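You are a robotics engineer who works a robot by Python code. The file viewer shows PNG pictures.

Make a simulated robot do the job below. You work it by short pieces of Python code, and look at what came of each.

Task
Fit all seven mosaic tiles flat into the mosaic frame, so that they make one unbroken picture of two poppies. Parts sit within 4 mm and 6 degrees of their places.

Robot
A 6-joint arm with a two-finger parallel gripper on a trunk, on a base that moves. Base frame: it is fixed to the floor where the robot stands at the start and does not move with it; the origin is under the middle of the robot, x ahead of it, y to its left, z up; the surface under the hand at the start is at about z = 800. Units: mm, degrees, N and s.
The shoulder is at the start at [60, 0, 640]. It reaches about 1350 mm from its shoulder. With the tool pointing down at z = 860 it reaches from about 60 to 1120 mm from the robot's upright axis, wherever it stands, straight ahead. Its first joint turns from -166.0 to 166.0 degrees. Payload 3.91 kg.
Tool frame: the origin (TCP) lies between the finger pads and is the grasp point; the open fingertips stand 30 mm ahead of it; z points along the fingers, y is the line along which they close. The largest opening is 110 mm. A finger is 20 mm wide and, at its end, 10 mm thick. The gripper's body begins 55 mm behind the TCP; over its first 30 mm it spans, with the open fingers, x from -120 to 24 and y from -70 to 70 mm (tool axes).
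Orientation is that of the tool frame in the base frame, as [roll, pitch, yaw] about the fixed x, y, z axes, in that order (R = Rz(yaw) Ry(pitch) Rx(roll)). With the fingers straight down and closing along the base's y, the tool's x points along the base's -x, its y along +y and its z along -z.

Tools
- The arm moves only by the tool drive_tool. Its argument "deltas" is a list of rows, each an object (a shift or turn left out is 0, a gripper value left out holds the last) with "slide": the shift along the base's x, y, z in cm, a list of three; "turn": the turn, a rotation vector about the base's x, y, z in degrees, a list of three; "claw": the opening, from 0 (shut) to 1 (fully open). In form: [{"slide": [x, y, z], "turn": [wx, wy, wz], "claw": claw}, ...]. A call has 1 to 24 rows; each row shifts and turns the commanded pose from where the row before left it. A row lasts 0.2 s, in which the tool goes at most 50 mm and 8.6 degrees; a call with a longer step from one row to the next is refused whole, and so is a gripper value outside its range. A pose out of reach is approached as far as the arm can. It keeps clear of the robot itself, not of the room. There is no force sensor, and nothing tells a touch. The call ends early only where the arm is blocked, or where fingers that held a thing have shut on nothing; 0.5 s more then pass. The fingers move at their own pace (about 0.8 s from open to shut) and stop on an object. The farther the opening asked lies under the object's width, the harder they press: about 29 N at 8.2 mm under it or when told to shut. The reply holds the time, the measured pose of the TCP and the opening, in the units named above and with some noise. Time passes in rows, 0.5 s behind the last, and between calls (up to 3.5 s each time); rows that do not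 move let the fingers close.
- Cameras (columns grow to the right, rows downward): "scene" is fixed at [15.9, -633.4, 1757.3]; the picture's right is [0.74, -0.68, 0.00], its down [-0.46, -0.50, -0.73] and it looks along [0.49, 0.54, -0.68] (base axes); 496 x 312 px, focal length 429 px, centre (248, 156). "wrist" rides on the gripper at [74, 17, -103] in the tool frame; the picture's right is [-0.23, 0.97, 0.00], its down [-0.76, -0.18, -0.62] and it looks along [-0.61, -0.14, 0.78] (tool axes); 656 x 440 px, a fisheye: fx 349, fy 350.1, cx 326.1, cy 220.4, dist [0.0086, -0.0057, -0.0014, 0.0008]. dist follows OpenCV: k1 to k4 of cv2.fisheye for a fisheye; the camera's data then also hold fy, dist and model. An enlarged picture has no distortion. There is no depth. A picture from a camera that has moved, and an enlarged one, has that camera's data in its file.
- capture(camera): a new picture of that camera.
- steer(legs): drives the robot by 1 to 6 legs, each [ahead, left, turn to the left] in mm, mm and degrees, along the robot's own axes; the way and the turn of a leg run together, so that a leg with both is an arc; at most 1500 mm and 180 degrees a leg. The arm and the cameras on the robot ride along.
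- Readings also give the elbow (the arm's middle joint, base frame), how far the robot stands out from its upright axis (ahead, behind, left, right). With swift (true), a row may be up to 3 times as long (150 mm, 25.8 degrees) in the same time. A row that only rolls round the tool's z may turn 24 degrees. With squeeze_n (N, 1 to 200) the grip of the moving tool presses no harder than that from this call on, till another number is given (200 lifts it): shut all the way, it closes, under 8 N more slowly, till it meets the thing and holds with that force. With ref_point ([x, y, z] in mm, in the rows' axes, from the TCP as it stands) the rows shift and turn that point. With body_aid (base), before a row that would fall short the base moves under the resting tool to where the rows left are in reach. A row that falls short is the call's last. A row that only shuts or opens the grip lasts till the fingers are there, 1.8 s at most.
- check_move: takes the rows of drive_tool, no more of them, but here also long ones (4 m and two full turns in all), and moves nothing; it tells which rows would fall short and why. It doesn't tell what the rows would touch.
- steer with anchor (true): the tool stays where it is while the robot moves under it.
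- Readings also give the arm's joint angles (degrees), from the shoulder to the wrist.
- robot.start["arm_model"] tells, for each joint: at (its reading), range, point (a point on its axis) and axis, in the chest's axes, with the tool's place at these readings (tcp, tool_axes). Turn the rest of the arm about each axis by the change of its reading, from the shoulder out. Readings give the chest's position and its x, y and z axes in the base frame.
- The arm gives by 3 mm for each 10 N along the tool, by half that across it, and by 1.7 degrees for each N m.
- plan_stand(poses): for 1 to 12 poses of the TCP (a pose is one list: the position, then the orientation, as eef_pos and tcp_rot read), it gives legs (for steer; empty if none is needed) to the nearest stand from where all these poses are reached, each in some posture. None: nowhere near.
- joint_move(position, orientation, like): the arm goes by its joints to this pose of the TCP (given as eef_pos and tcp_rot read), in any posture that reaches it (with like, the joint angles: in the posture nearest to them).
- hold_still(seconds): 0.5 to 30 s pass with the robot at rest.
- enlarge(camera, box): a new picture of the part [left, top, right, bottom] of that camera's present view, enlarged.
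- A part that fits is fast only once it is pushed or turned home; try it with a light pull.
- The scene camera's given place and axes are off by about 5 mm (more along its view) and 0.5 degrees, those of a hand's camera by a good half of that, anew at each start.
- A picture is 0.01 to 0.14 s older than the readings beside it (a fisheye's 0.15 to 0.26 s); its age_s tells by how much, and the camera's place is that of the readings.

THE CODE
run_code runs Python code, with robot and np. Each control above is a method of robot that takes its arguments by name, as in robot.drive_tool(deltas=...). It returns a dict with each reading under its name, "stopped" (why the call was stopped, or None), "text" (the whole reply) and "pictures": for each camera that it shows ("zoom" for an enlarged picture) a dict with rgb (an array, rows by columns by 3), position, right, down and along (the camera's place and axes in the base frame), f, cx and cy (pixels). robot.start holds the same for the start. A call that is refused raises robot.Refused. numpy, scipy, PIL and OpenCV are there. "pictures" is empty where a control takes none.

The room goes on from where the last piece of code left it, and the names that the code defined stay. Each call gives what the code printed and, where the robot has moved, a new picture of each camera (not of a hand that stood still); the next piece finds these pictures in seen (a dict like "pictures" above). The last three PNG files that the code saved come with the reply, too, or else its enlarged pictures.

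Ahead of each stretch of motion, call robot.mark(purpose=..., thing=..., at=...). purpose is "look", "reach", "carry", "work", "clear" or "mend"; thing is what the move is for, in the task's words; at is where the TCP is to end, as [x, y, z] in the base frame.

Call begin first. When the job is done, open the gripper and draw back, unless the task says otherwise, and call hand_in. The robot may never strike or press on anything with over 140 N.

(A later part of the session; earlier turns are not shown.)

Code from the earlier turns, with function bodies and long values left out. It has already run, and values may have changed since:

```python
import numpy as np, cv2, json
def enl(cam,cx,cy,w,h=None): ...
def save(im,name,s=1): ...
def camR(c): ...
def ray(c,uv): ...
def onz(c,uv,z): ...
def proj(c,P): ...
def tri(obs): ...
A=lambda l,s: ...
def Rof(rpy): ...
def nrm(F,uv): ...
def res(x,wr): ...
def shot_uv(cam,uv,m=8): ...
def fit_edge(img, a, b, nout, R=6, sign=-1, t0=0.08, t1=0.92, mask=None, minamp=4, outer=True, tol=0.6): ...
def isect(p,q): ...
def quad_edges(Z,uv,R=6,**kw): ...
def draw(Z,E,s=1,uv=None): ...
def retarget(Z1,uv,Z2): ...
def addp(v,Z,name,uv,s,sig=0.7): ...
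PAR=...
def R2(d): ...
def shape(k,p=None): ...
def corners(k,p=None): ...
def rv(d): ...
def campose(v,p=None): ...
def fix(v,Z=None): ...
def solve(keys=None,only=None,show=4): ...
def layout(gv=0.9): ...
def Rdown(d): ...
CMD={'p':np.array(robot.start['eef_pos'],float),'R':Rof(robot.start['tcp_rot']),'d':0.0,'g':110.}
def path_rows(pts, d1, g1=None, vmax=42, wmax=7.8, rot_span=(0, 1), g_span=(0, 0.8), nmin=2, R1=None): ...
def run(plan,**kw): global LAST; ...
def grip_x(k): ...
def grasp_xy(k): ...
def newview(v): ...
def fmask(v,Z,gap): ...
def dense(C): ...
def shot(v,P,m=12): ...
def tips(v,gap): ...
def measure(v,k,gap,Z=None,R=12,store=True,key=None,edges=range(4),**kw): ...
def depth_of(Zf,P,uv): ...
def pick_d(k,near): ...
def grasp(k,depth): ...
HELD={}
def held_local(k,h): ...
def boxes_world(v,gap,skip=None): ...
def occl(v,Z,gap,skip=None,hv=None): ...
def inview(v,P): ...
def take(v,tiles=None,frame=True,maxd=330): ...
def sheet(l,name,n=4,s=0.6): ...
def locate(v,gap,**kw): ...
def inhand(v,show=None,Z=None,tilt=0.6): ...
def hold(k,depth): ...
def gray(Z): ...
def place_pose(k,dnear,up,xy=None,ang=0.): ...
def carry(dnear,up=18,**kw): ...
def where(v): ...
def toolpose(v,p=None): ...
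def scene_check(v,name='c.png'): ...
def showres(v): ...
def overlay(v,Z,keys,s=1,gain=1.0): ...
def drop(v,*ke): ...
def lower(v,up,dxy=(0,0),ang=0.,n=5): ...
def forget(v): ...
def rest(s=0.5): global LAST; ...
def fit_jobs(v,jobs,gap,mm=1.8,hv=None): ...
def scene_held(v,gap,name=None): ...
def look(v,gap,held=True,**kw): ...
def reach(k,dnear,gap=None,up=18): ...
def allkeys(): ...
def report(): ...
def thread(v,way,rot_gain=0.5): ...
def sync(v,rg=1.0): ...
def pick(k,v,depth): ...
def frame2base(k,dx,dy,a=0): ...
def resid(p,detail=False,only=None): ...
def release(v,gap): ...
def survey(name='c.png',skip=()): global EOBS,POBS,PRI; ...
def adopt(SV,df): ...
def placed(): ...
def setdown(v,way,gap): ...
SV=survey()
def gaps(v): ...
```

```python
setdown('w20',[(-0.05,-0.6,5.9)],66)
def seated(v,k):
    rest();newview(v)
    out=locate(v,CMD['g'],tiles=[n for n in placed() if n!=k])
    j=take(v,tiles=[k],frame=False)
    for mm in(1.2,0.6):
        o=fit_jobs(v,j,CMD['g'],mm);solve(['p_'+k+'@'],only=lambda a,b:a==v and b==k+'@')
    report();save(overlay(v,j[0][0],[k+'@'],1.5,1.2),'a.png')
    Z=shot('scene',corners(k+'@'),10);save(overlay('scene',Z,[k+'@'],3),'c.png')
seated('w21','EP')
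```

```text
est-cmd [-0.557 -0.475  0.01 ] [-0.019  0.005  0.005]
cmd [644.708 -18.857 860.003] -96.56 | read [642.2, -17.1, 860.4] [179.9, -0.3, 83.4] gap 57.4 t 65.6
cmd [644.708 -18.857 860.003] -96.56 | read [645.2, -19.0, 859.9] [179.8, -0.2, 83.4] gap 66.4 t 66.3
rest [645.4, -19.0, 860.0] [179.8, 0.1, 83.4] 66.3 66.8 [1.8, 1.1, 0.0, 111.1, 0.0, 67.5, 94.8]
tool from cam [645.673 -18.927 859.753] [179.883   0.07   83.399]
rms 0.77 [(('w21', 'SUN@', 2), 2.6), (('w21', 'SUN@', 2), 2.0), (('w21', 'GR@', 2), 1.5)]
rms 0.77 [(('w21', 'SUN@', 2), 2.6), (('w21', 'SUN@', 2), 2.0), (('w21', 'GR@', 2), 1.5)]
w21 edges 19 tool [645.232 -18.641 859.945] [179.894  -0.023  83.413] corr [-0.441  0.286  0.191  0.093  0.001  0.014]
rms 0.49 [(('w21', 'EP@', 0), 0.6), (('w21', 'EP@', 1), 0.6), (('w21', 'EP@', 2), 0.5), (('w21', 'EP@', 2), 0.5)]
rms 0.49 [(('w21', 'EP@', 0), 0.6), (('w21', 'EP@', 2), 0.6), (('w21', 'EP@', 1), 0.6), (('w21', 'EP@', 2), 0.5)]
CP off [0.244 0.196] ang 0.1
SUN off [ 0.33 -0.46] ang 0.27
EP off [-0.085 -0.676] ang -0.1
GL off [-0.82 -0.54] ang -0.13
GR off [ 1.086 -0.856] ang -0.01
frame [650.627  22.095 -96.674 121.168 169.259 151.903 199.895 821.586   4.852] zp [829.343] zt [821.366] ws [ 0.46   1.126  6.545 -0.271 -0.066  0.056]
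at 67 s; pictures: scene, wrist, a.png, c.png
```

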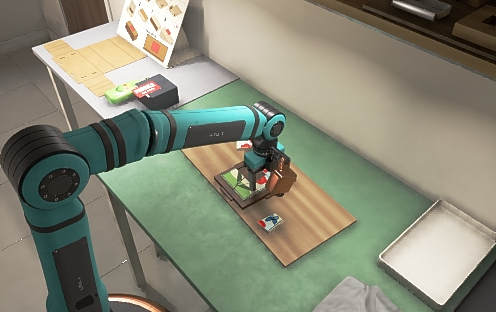

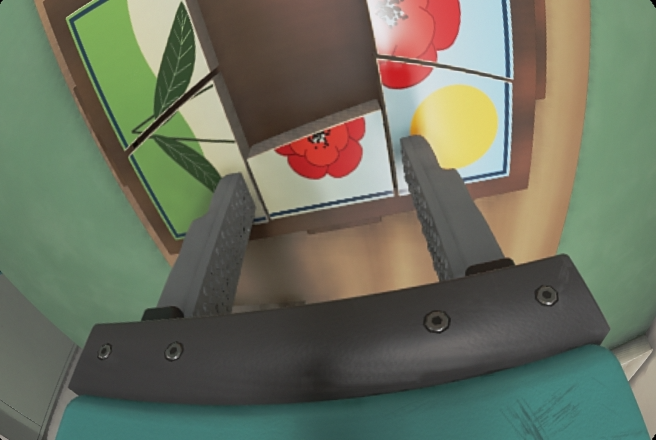

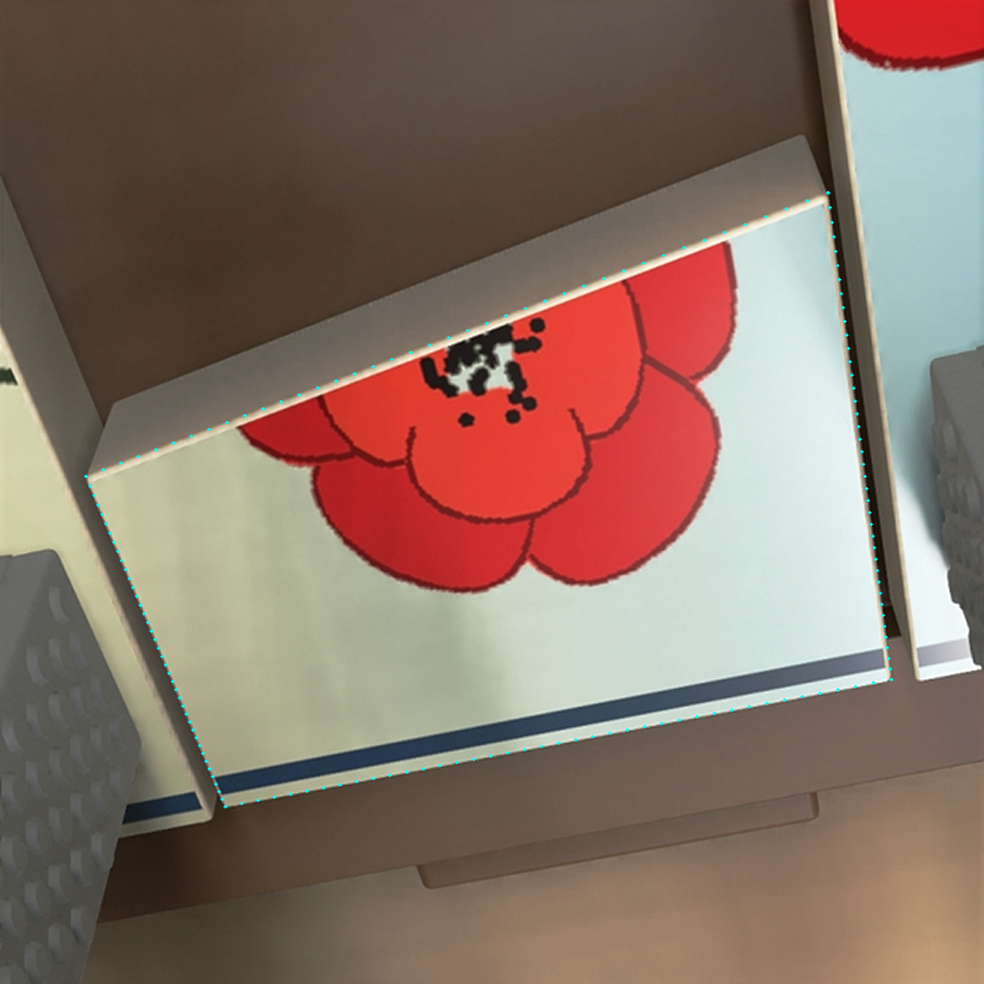

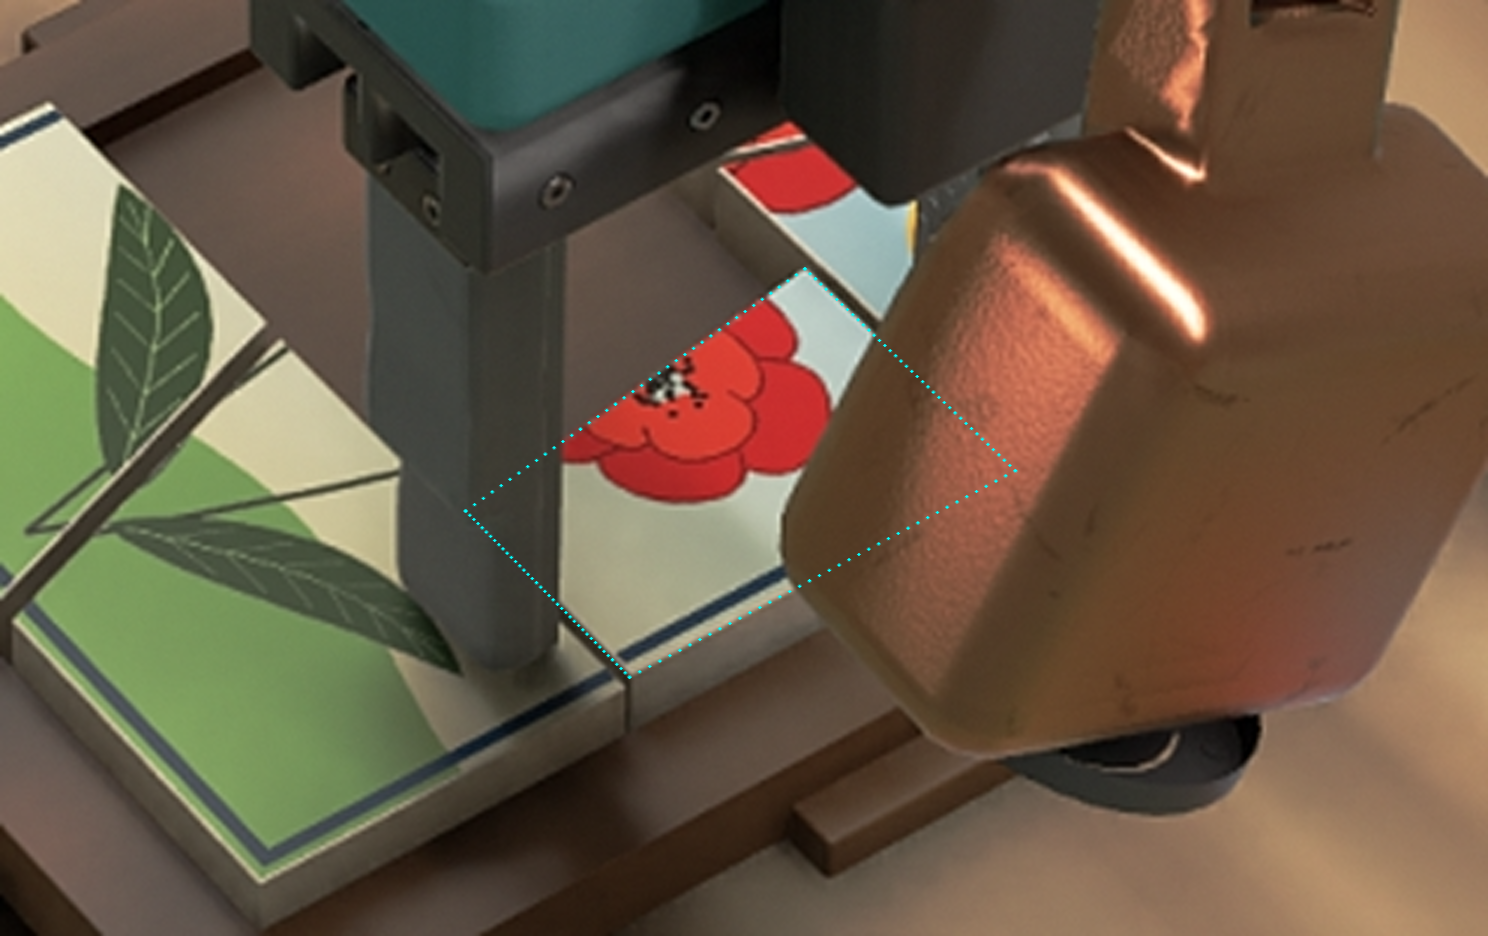

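```python
sync('w21',0.5)
reach('CEN',-132,gap=72)
look('w22',72,False,tiles=['CEN'],frame=False);showres('w22')
SV=survey()
```

```text
est-cmd [ 0.524  0.216 -0.058] [-0.198 -0.071 -0.023]
10 every row is in reach
cmd [733.487 157.045 869.366] -131.74 | read [733.5, 159.3, 869.3] [179.8, 0.3, 48.4] gap 72.3 t 69.8
rest [733.5, 159.2, 869.3] [179.8, 0.3, 48.4] 72.3 70.3 [-13.5, 10.8, 0.0, 98.4, -0.3, 70.8, 145.2]
tool from cam [733.526 159.235 869.628] [179.831   0.275  48.438]
rms 0.58 [(('w22', 'CEN', 3), 1.2), (('w22', 'CEN', 3), -0.9), (('w22', 'CEN', 2), 0.4)]
rms 0.57 [(('w22', 'CEN', 3), 1.2), (('w22', 'CEN', 3), -0.9), (('w22', 'CEN', 2), 0.4)]
w22 edges 4 tool [733.382 159.369 869.721] [179.885   0.288  48.494] corr [-0.143  0.134  0.093  0.026  0.049  0.056]
[('CEN', 0, 0.1), ('CEN', 0, -0.2), ('CEN', 1, -0.0), ('CEN', 1, 0.2), ('CEN', 2, 0.4), ('CEN', 2, -0.4), ('CEN', 3, -0.9), ('CEN', 3, 1.2)]
survey: frame moved [ 0.026 -0.027 -0.005] big res []
CP off [0.257 0.198] ang 0.11
SUN off [ 0.268 -0.323] ang 0.3
EP off [-0.13 -0.59] ang -0.04
GL off [-0.855 -0.541] ang -0.12
GR off [ 1.102 -0.788] ang 0.02
frame [650.653  22.068 -96.678 121.168 169.259 151.903 199.895 821.586   4.852] zp [829.343] zt [821.366] ws [ 0.46   1.126  6.545 -0.271 -0.066  0.056]
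at 70 s; pictures: scene, wrist, b.png, c.png
```

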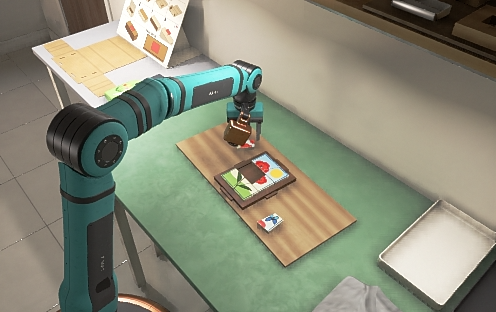

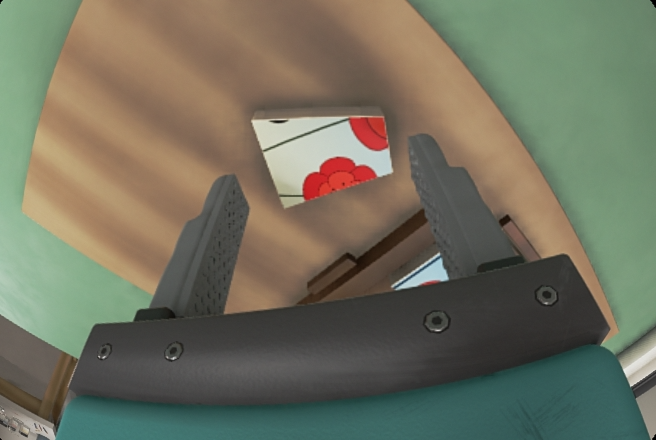

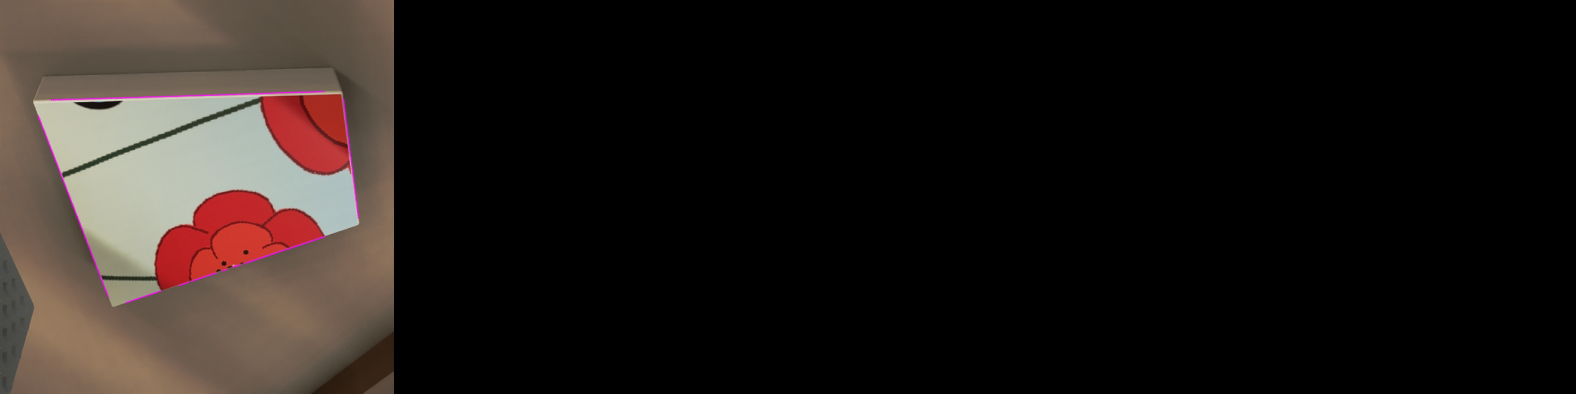

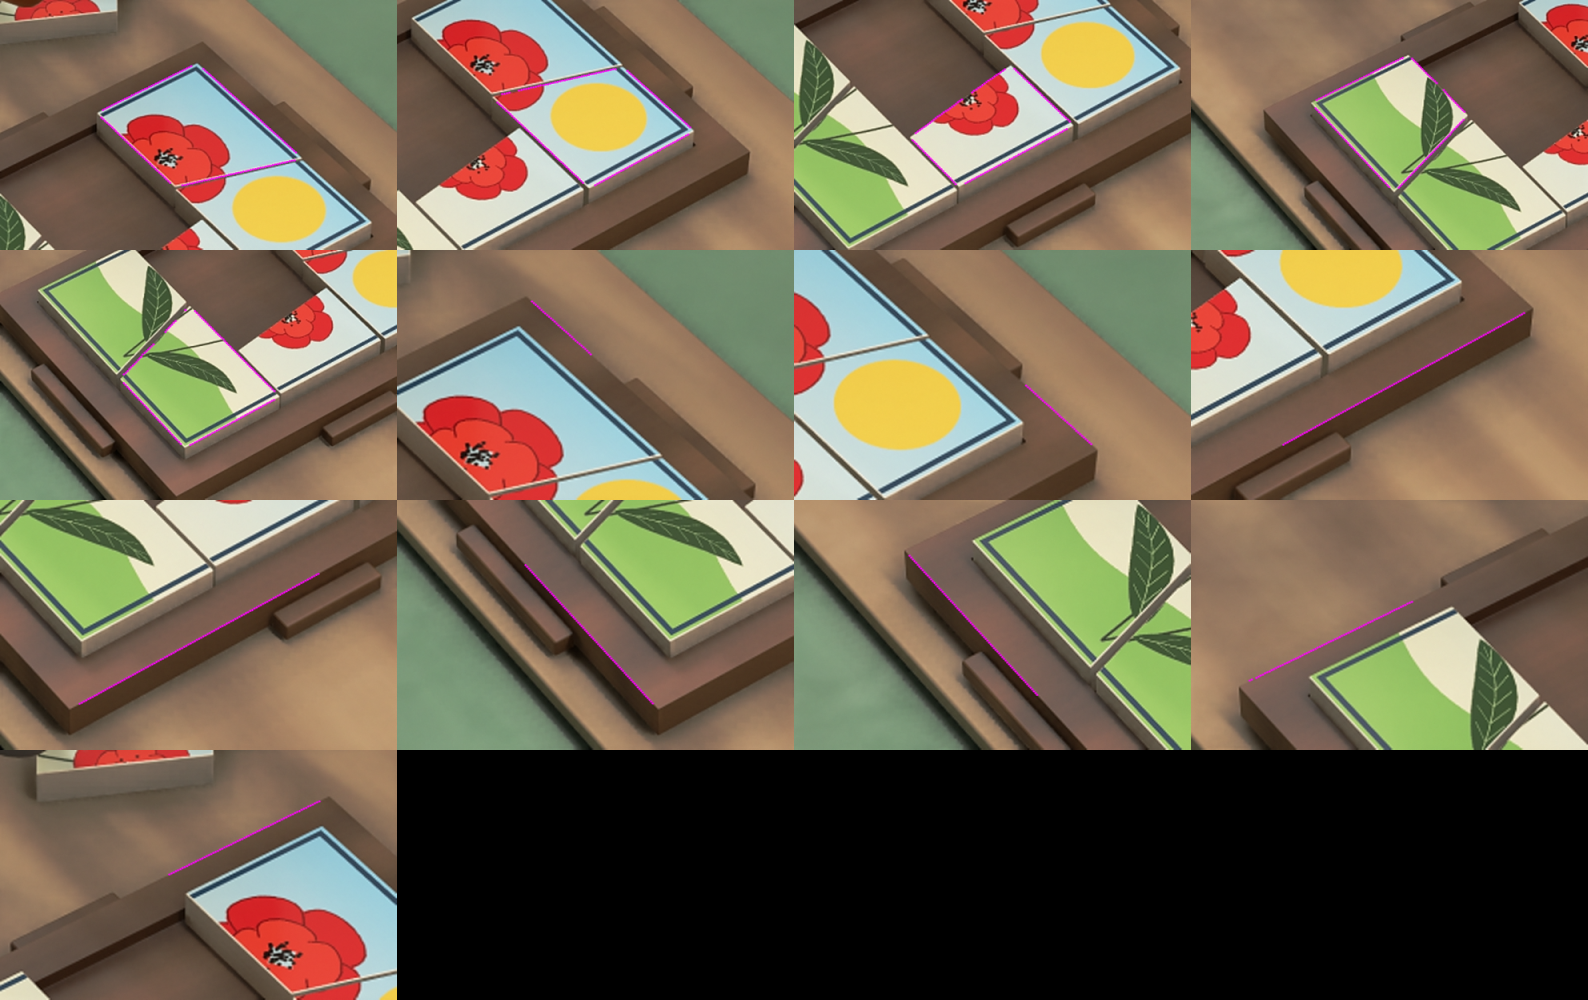

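```python
SV['SUN']=np.array([0.33,-0.28,0.29]);SV['GL']=np.array([-0.82,-0.54,-0.13]);SV['EP']=np.array([-0.1,-0.63,-0.07]);adopt(SV,[0,0,0])
pick('CEN','w22',4.3)
carry(-97,16.5,xy=layout()['CEN']+[-2.5,-0.5])
look('w23',58,tiles=placed());showres('w23');gaps('w23')
```

```text
est-cmd [-0.105  2.324  0.355] [-0.292  0.105  0.23 ]
cmd [733.487 157.045 847.066] -131.74 | read [732.9, 156.0, 846.3] [-179.9, 0.2, 48.4] gap 57.5 t 72.5
tool from cam [733.002 155.68  846.309] [179.991   0.21   48.427]
in hand CEN [ 1.36  -0.012 24.552 -0.138  0.21   0.213] depth 5.45 maxres 0.8 6
8 every row is in reach
cmd [649.68   22.611 870.395] -96.46 | read [647.1, 18.1, 869.8] [-179.8, 0.0, 83.6] gap 57.2 t 75.0
rest [648.5, 20.2, 869.0] [-179.8, 0.0, 83.6] 57.2 75.5 [-1.9, 1.2, 0.0, 110.0, 0.1, 68.6, 98.3]
tool from cam [648.603  19.691 869.273] [-179.869   -0.033   83.629]
in hand CEN [ 1.227 -0.015 24.757 -0.193  0.092  0.271] depth 5.24 maxres 0.7 6
rms 0.6 [(('w23', 'SUN@', 2), 1.5), (('w23', 'SUN@', 2), 1.5), (('w23', 'SUN@', 1), -1.2)]
rms 0.61 [(('w23', 'SUN@', 2), 1.5), (('w23', 'SUN@', 2), 1.5), (('w23', 'SUN@', 1), -1.2)]
w23 edges 24 tool [648.414  19.052 869.162] [-179.904   -0.046   83.63 ] corr [-0.19  -0.639 -0.111  0.009 -0.037  0.001]
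held tile in frame [ 2.033 -1.908] off [ 1.296 -1.39 ] above place 15.06 rot [0.097 0.137 0.033]
scene: held edges outward of prediction [(1, array([-0.59, -0.94])), (2, array([-0.2 , -0.22])), (3, array([0.88, 0.84]))]
[('CP@', 0, -0.4), ('CP@', 0, -0.4), ('CP@', 1, -0.1), ('CP@', 1, 0.8), ('CP@', 2, 0.7), ('CP@', 2, 0.4), ('CP@', 3, -0.4), ('CP@', 3, -0.0), ('SUN@', 0, 0.2), ('SUN@', 0, -0.3), ('SUN@', 1, -1.2), ('SUN@', 1, -1.2), ('SUN@', 2, 1.5), ('SUN@', 2, 1.5), ('SUN@', 3, 0.9), ('SUN@', 3, 0.2), ('EP@', 0, 0.6), ('EP@', 0, 0.7), ('EP@', 1, 0.3), ('EP@', 1, 0.5), ('EP@', 2, 0.4), ('EP@', 2, 0.6), ('GL@', 0, -0.1), ('GL@', 0, 0.4), ('GL@', 1, 0.7), ('GL@', 1, -0.0), ('GL@', 2, 0.3), ('GL@', 2, 0.3), ('GL@', 3, -0.5), ('GL@', 3, -0.3), ('GR@', 0, 0.7), ('GR@', 0, 0.8), ('GR@', 1, 0.1), ('GR@', 1, 0.1), ('GR@', 2, 0.4), ('GR@', 2, 0.4), ('GR@', 3, 0.7), ('GR@', 3, 0.6), ('FO', 0, 1.0), ('FO', 0, 0.7), ('FO', 0, 0.2), ('FO', 0, 0.1), ('FO', 1, 0.1), ('FO', 1, -0.0), ('FO', 1, 0.2), ('FO', 1, 0.2), ('FO', 2, -0.4), ('FO', 2, -0.6)]
gaps {'CP': 3.05, 'SUN': 2.32, 'EP': -0.2, 'GL': 0.53, 'GR': 0.78} wallL 36.7 wallR 33.9 tips above tiles 9.82
at 76 s; pictures: scene, wrist, a.png, b.png, c.png
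```

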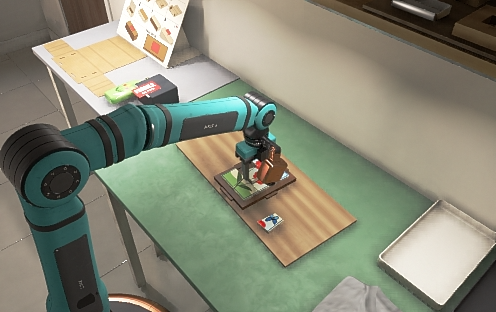

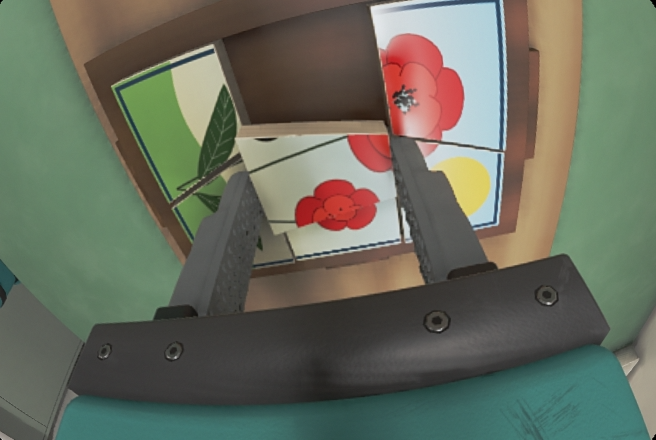

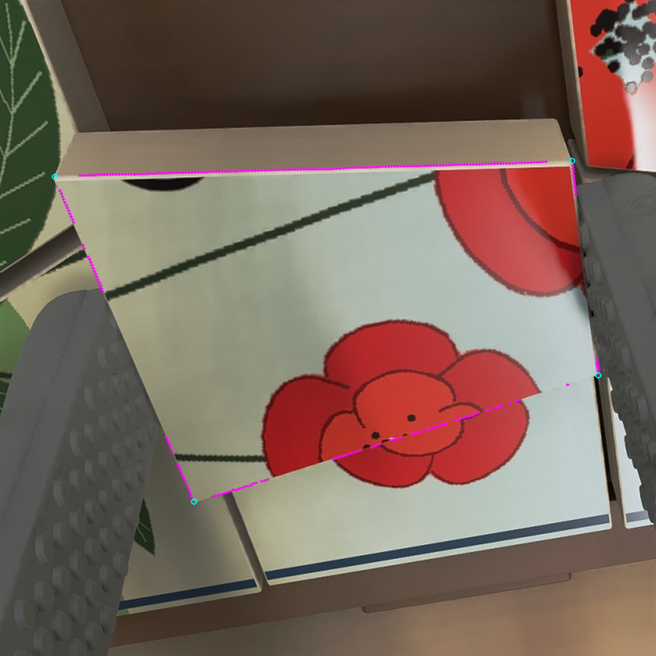

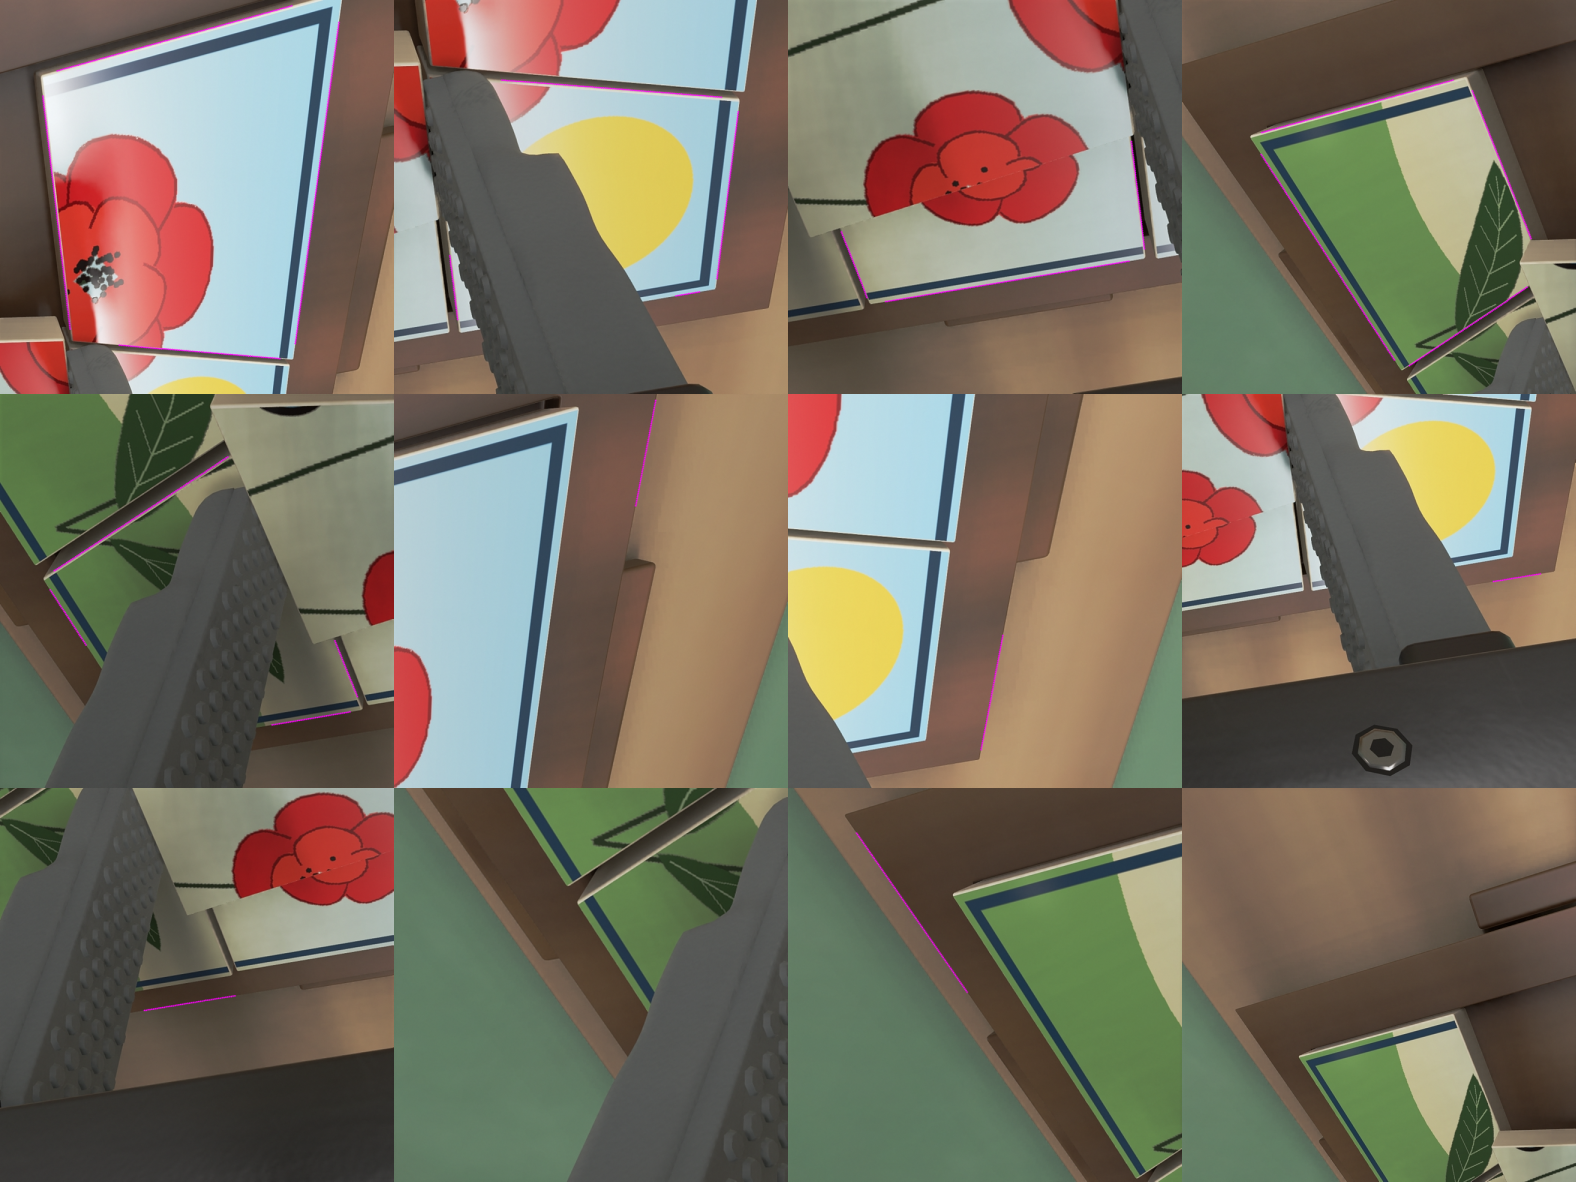

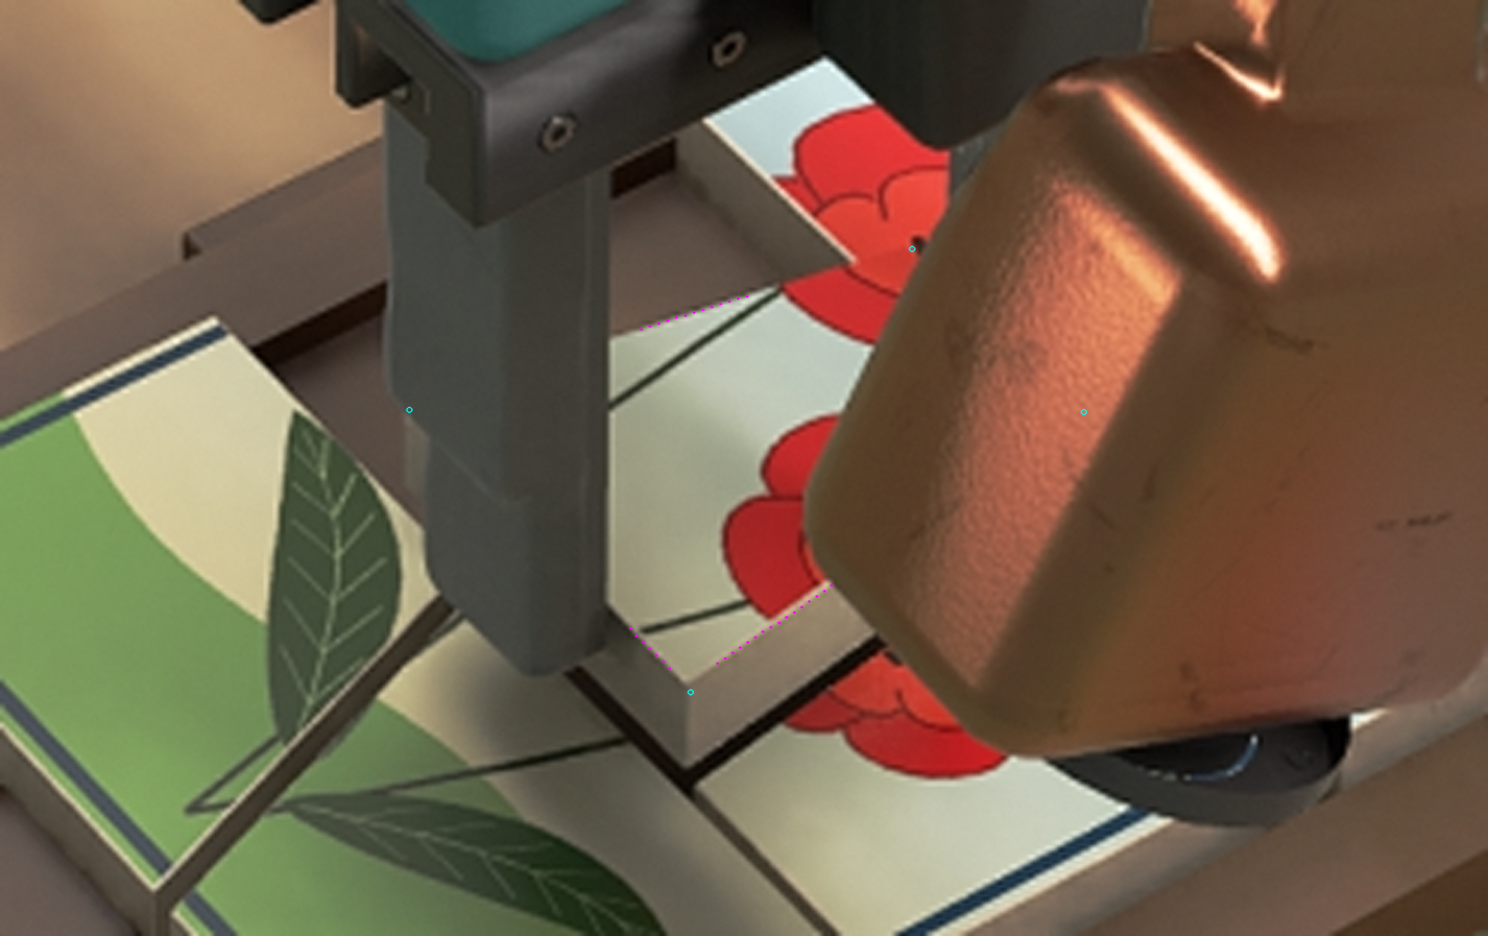

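```python
run(thread('w23',[(0.3,-0.9,14.7),(-0.3,-0.6,14.2)]))
look('w24',58,tiles=placed());gaps('w24')
```

```text
est-cmd [-1.266 -3.559 -1.233] [0.056 0.09  0.091]
cmd [649.344  20.569 868.3  ] -96.39 | read [649.4, 22.5, 867.5] [-179.8, 0.1, 83.6] gap 57.2 t 76.4
rest [649.4, 22.6, 867.7] [-179.8, 0.0, 83.6] 57.2 76.9 [-2.2, 1.3, 0.0, 110.0, 0.1, 68.6, 98.6]
tool from cam [649.421  22.13  867.854] [-179.827   -0.072   83.63 ]
in hand CEN [ 1.236 -0.013 24.756 -0.08   0.155  0.292] depth 5.24 maxres 1.0 6
rms 0.61 [(('w24', 'GL@', 1), 1.5), (('w24', 'SUN@', 0), 1.3), (('w24', 'SUN@', 2), 1.3)]
rms 0.6 [(('w24', 'GL@', 1), 1.4), (('w24', 'SUN@', 2), 1.3), (('w24', 'SUN@', 0), 1.3)]
w24 edges 23 tool [649.589  21.935 868.133] [-179.922   -0.077   83.624] corr [ 0.168 -0.195  0.279 -0.006 -0.095 -0.007]
held tile in frame [-0.989 -1.066] off [-1.726 -0.548] above place 14.04 rot [0.002 0.232 0.005]
scene: held edges outward of prediction [(1, array([-0.18, -0.48])), (2, array([-0.35, -0.36])), (3, array([0.49, 0.45]))]
gaps {'CP': 2.19, 'SUN': 1.47, 'EP': 2.68, 'GL': 1.38, 'GR': 1.63} wallL 33.65 wallR 36.94 tips above tiles 8.79
at 77 s; pictures: scene, wrist, a.png, b.png, c.png
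```

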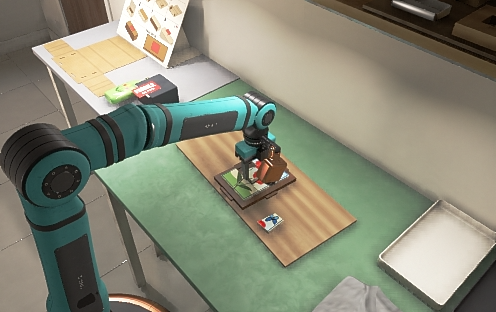

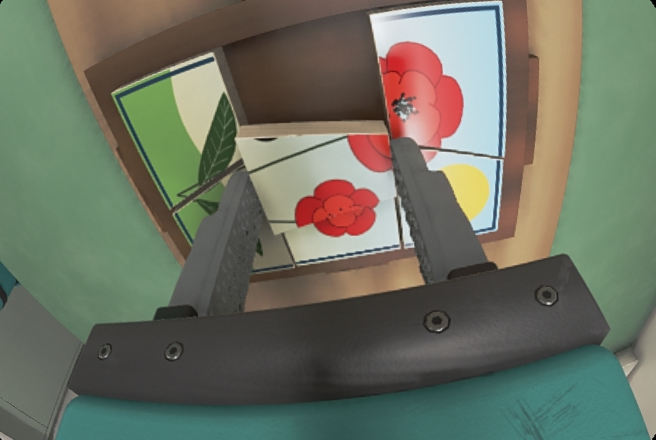

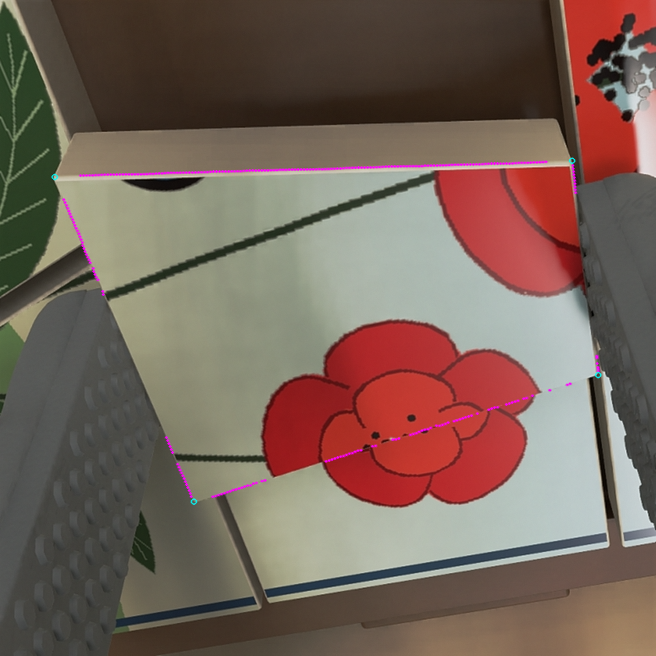

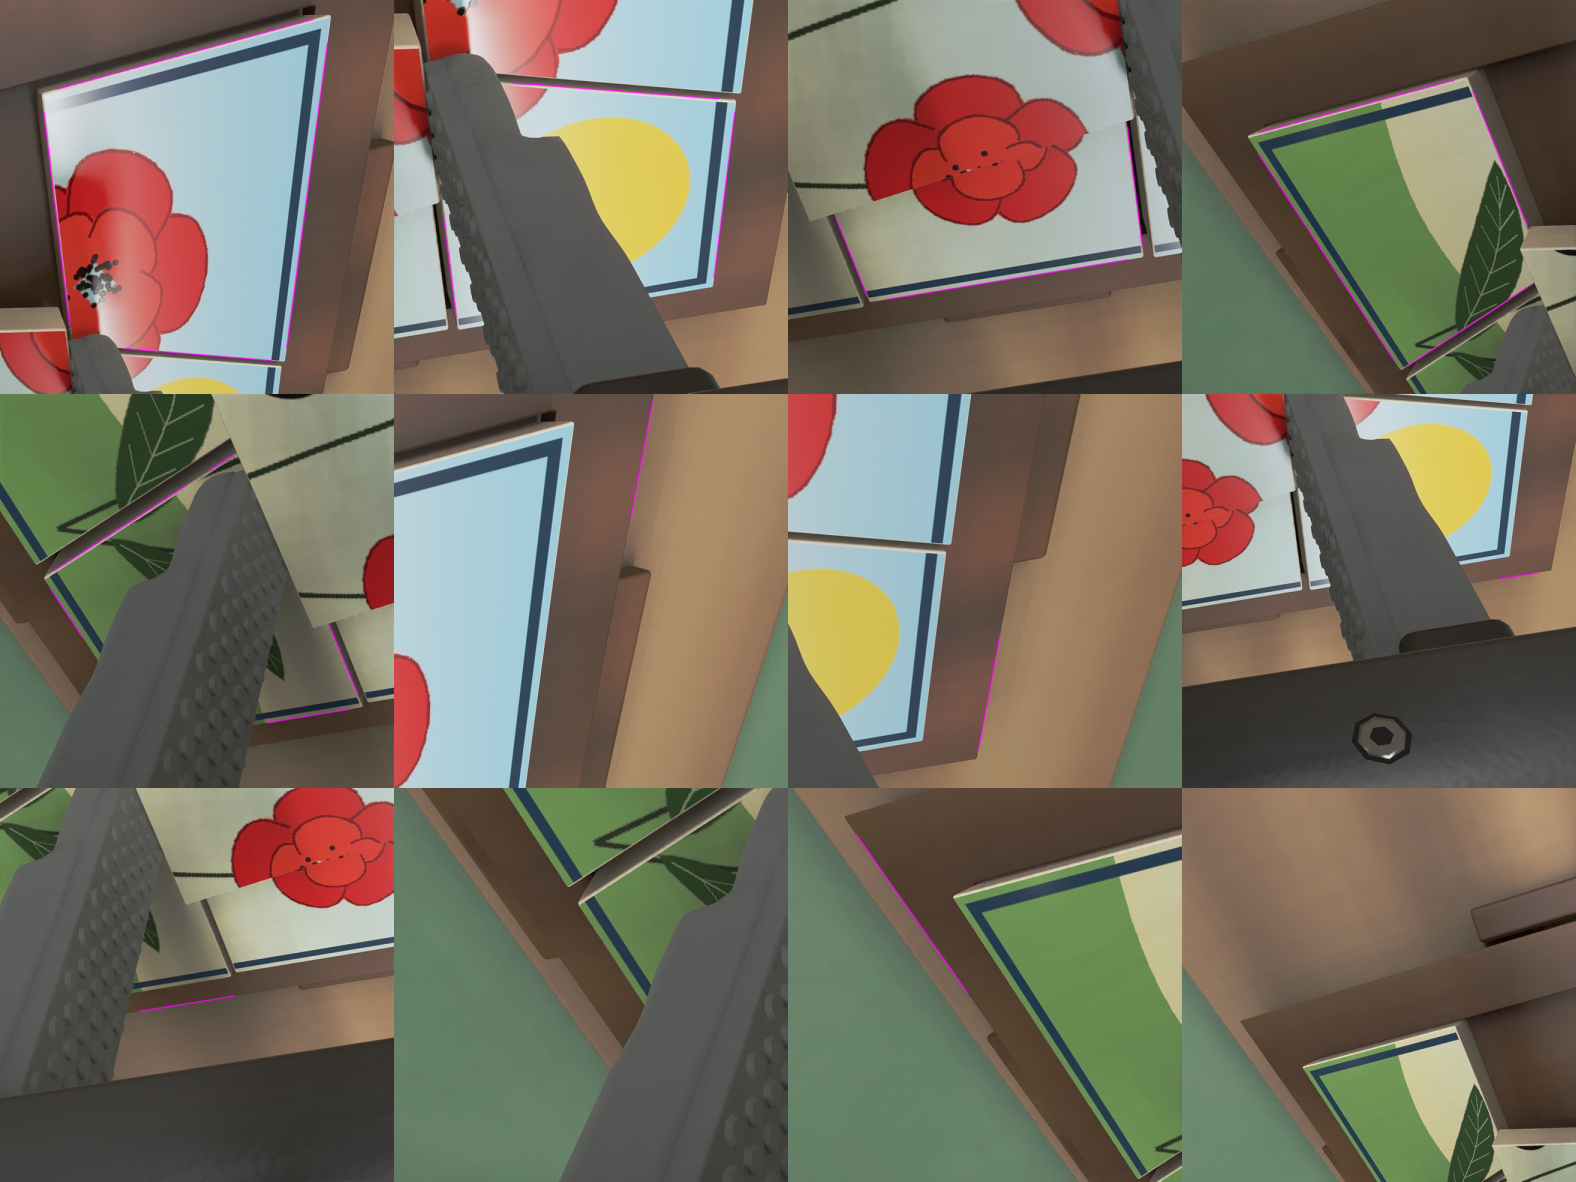

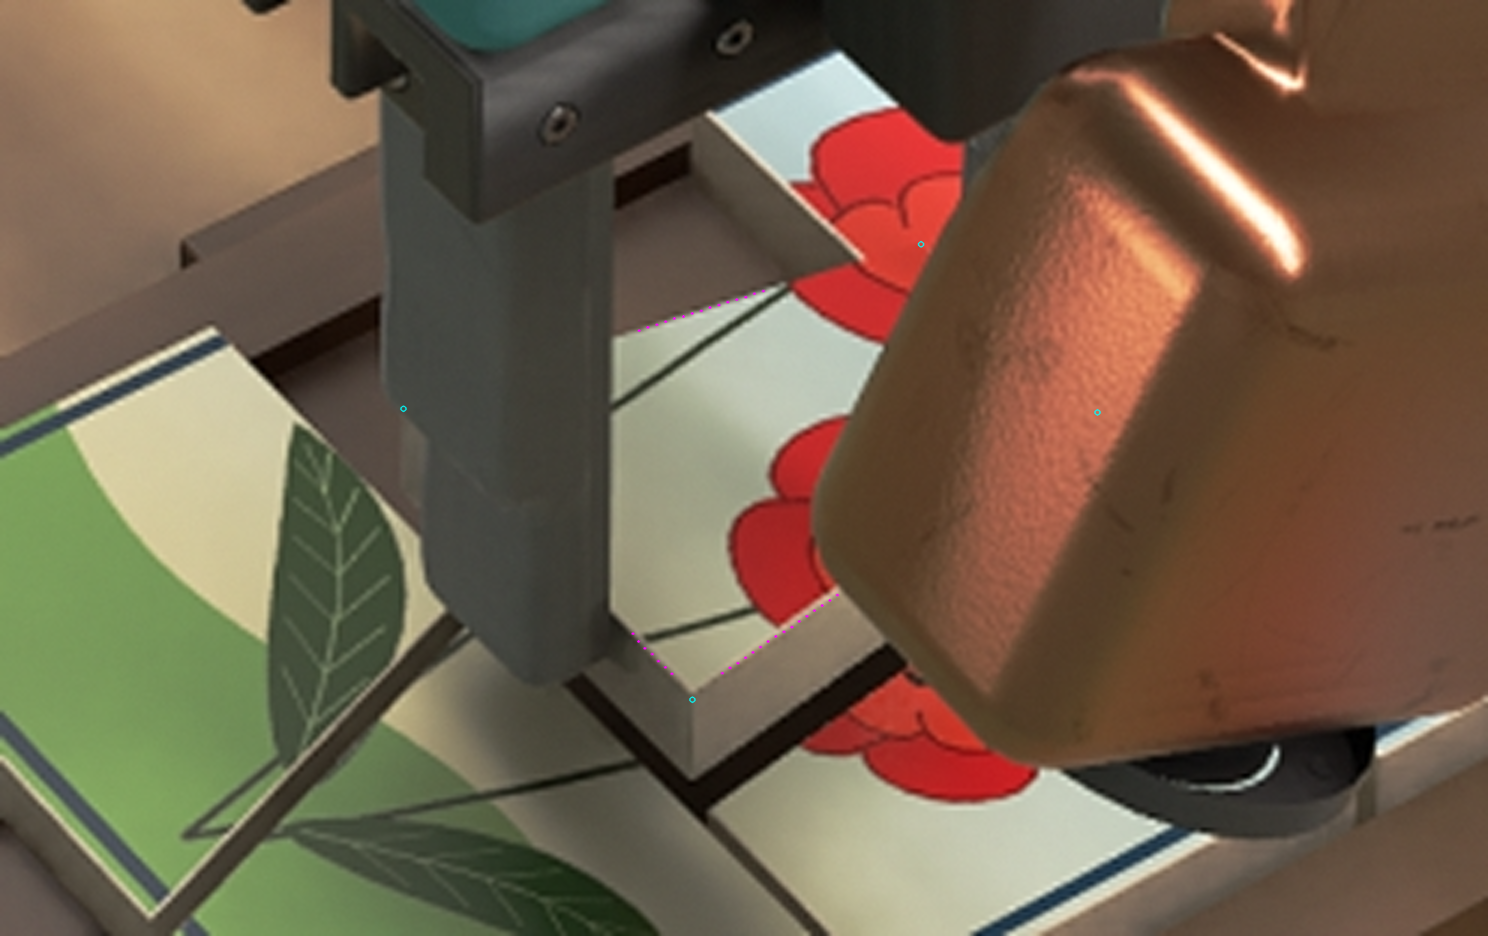

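```python
run(thread('w24',[(-1.7,-0.5,12.0),(-1.2,-0.45,9.5),(-0.3,-0.4,7.4),(0.2,-0.35,6.3)],0.0))
look('w25',58,tiles=placed());gaps('w25')
```

```text
est-cmd [ 0.245  1.365 -0.167] [0.057 0.024 0.01 ]
cmd [649.532  20.035 860.399] -96.38 | read [649.4, 20.5, 860.6] [-179.8, 0.0, 83.6] gap 57.2 t 77.9
rest [649.4, 20.5, 860.6] [-179.8, 0.0, 83.6] 57.2 78.4 [-2.0, 1.5, 0.0, 110.7, 0.1, 67.7, 98.4]
tool from cam [648.972  19.972 860.382] [-179.894   -0.014   83.626]
in hand CEN [ 1.209 -0.018 24.775 -0.119  0.157  0.305] depth 5.23 maxres 1.0 6
rms 0.6 [(('w25', 'SUN@', 2), 1.6), (('w25', 'SUN@', 2), 1.5), (('w25', 'CP@', 1), 1.3)]
rms 0.59 [(('w25', 'SUN@', 2), 1.6), (('w25', 'SUN@', 2), 1.5), (('w25', 'CP@', 1), 1.3)]
w25 edges 24 tool [648.935  19.807 860.3  ] [-179.908   -0.068   83.616] corr [-0.037 -0.165 -0.082  0.053 -0.02  -0.01 ]
held tile in frame [ 1.231 -1.479] off [ 0.494 -0.961] above place 6.18 rot [ 0.026  0.225 -0.015]
scene: held edges outward of prediction [(1, array([-0.37, -0.63])), (2, array([-0.43, -0.29])), (3, array([0.64, 0.58]))]
gaps {'CP': 2.6, 'SUN': 1.88, 'EP': 0.56, 'GL': 0.98, 'GR': 1.2} wallL 35.87 wallR 34.73 tips above tiles 0.96
at 78 s; pictures: scene, wrist, a.png, b.png, c.png
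```

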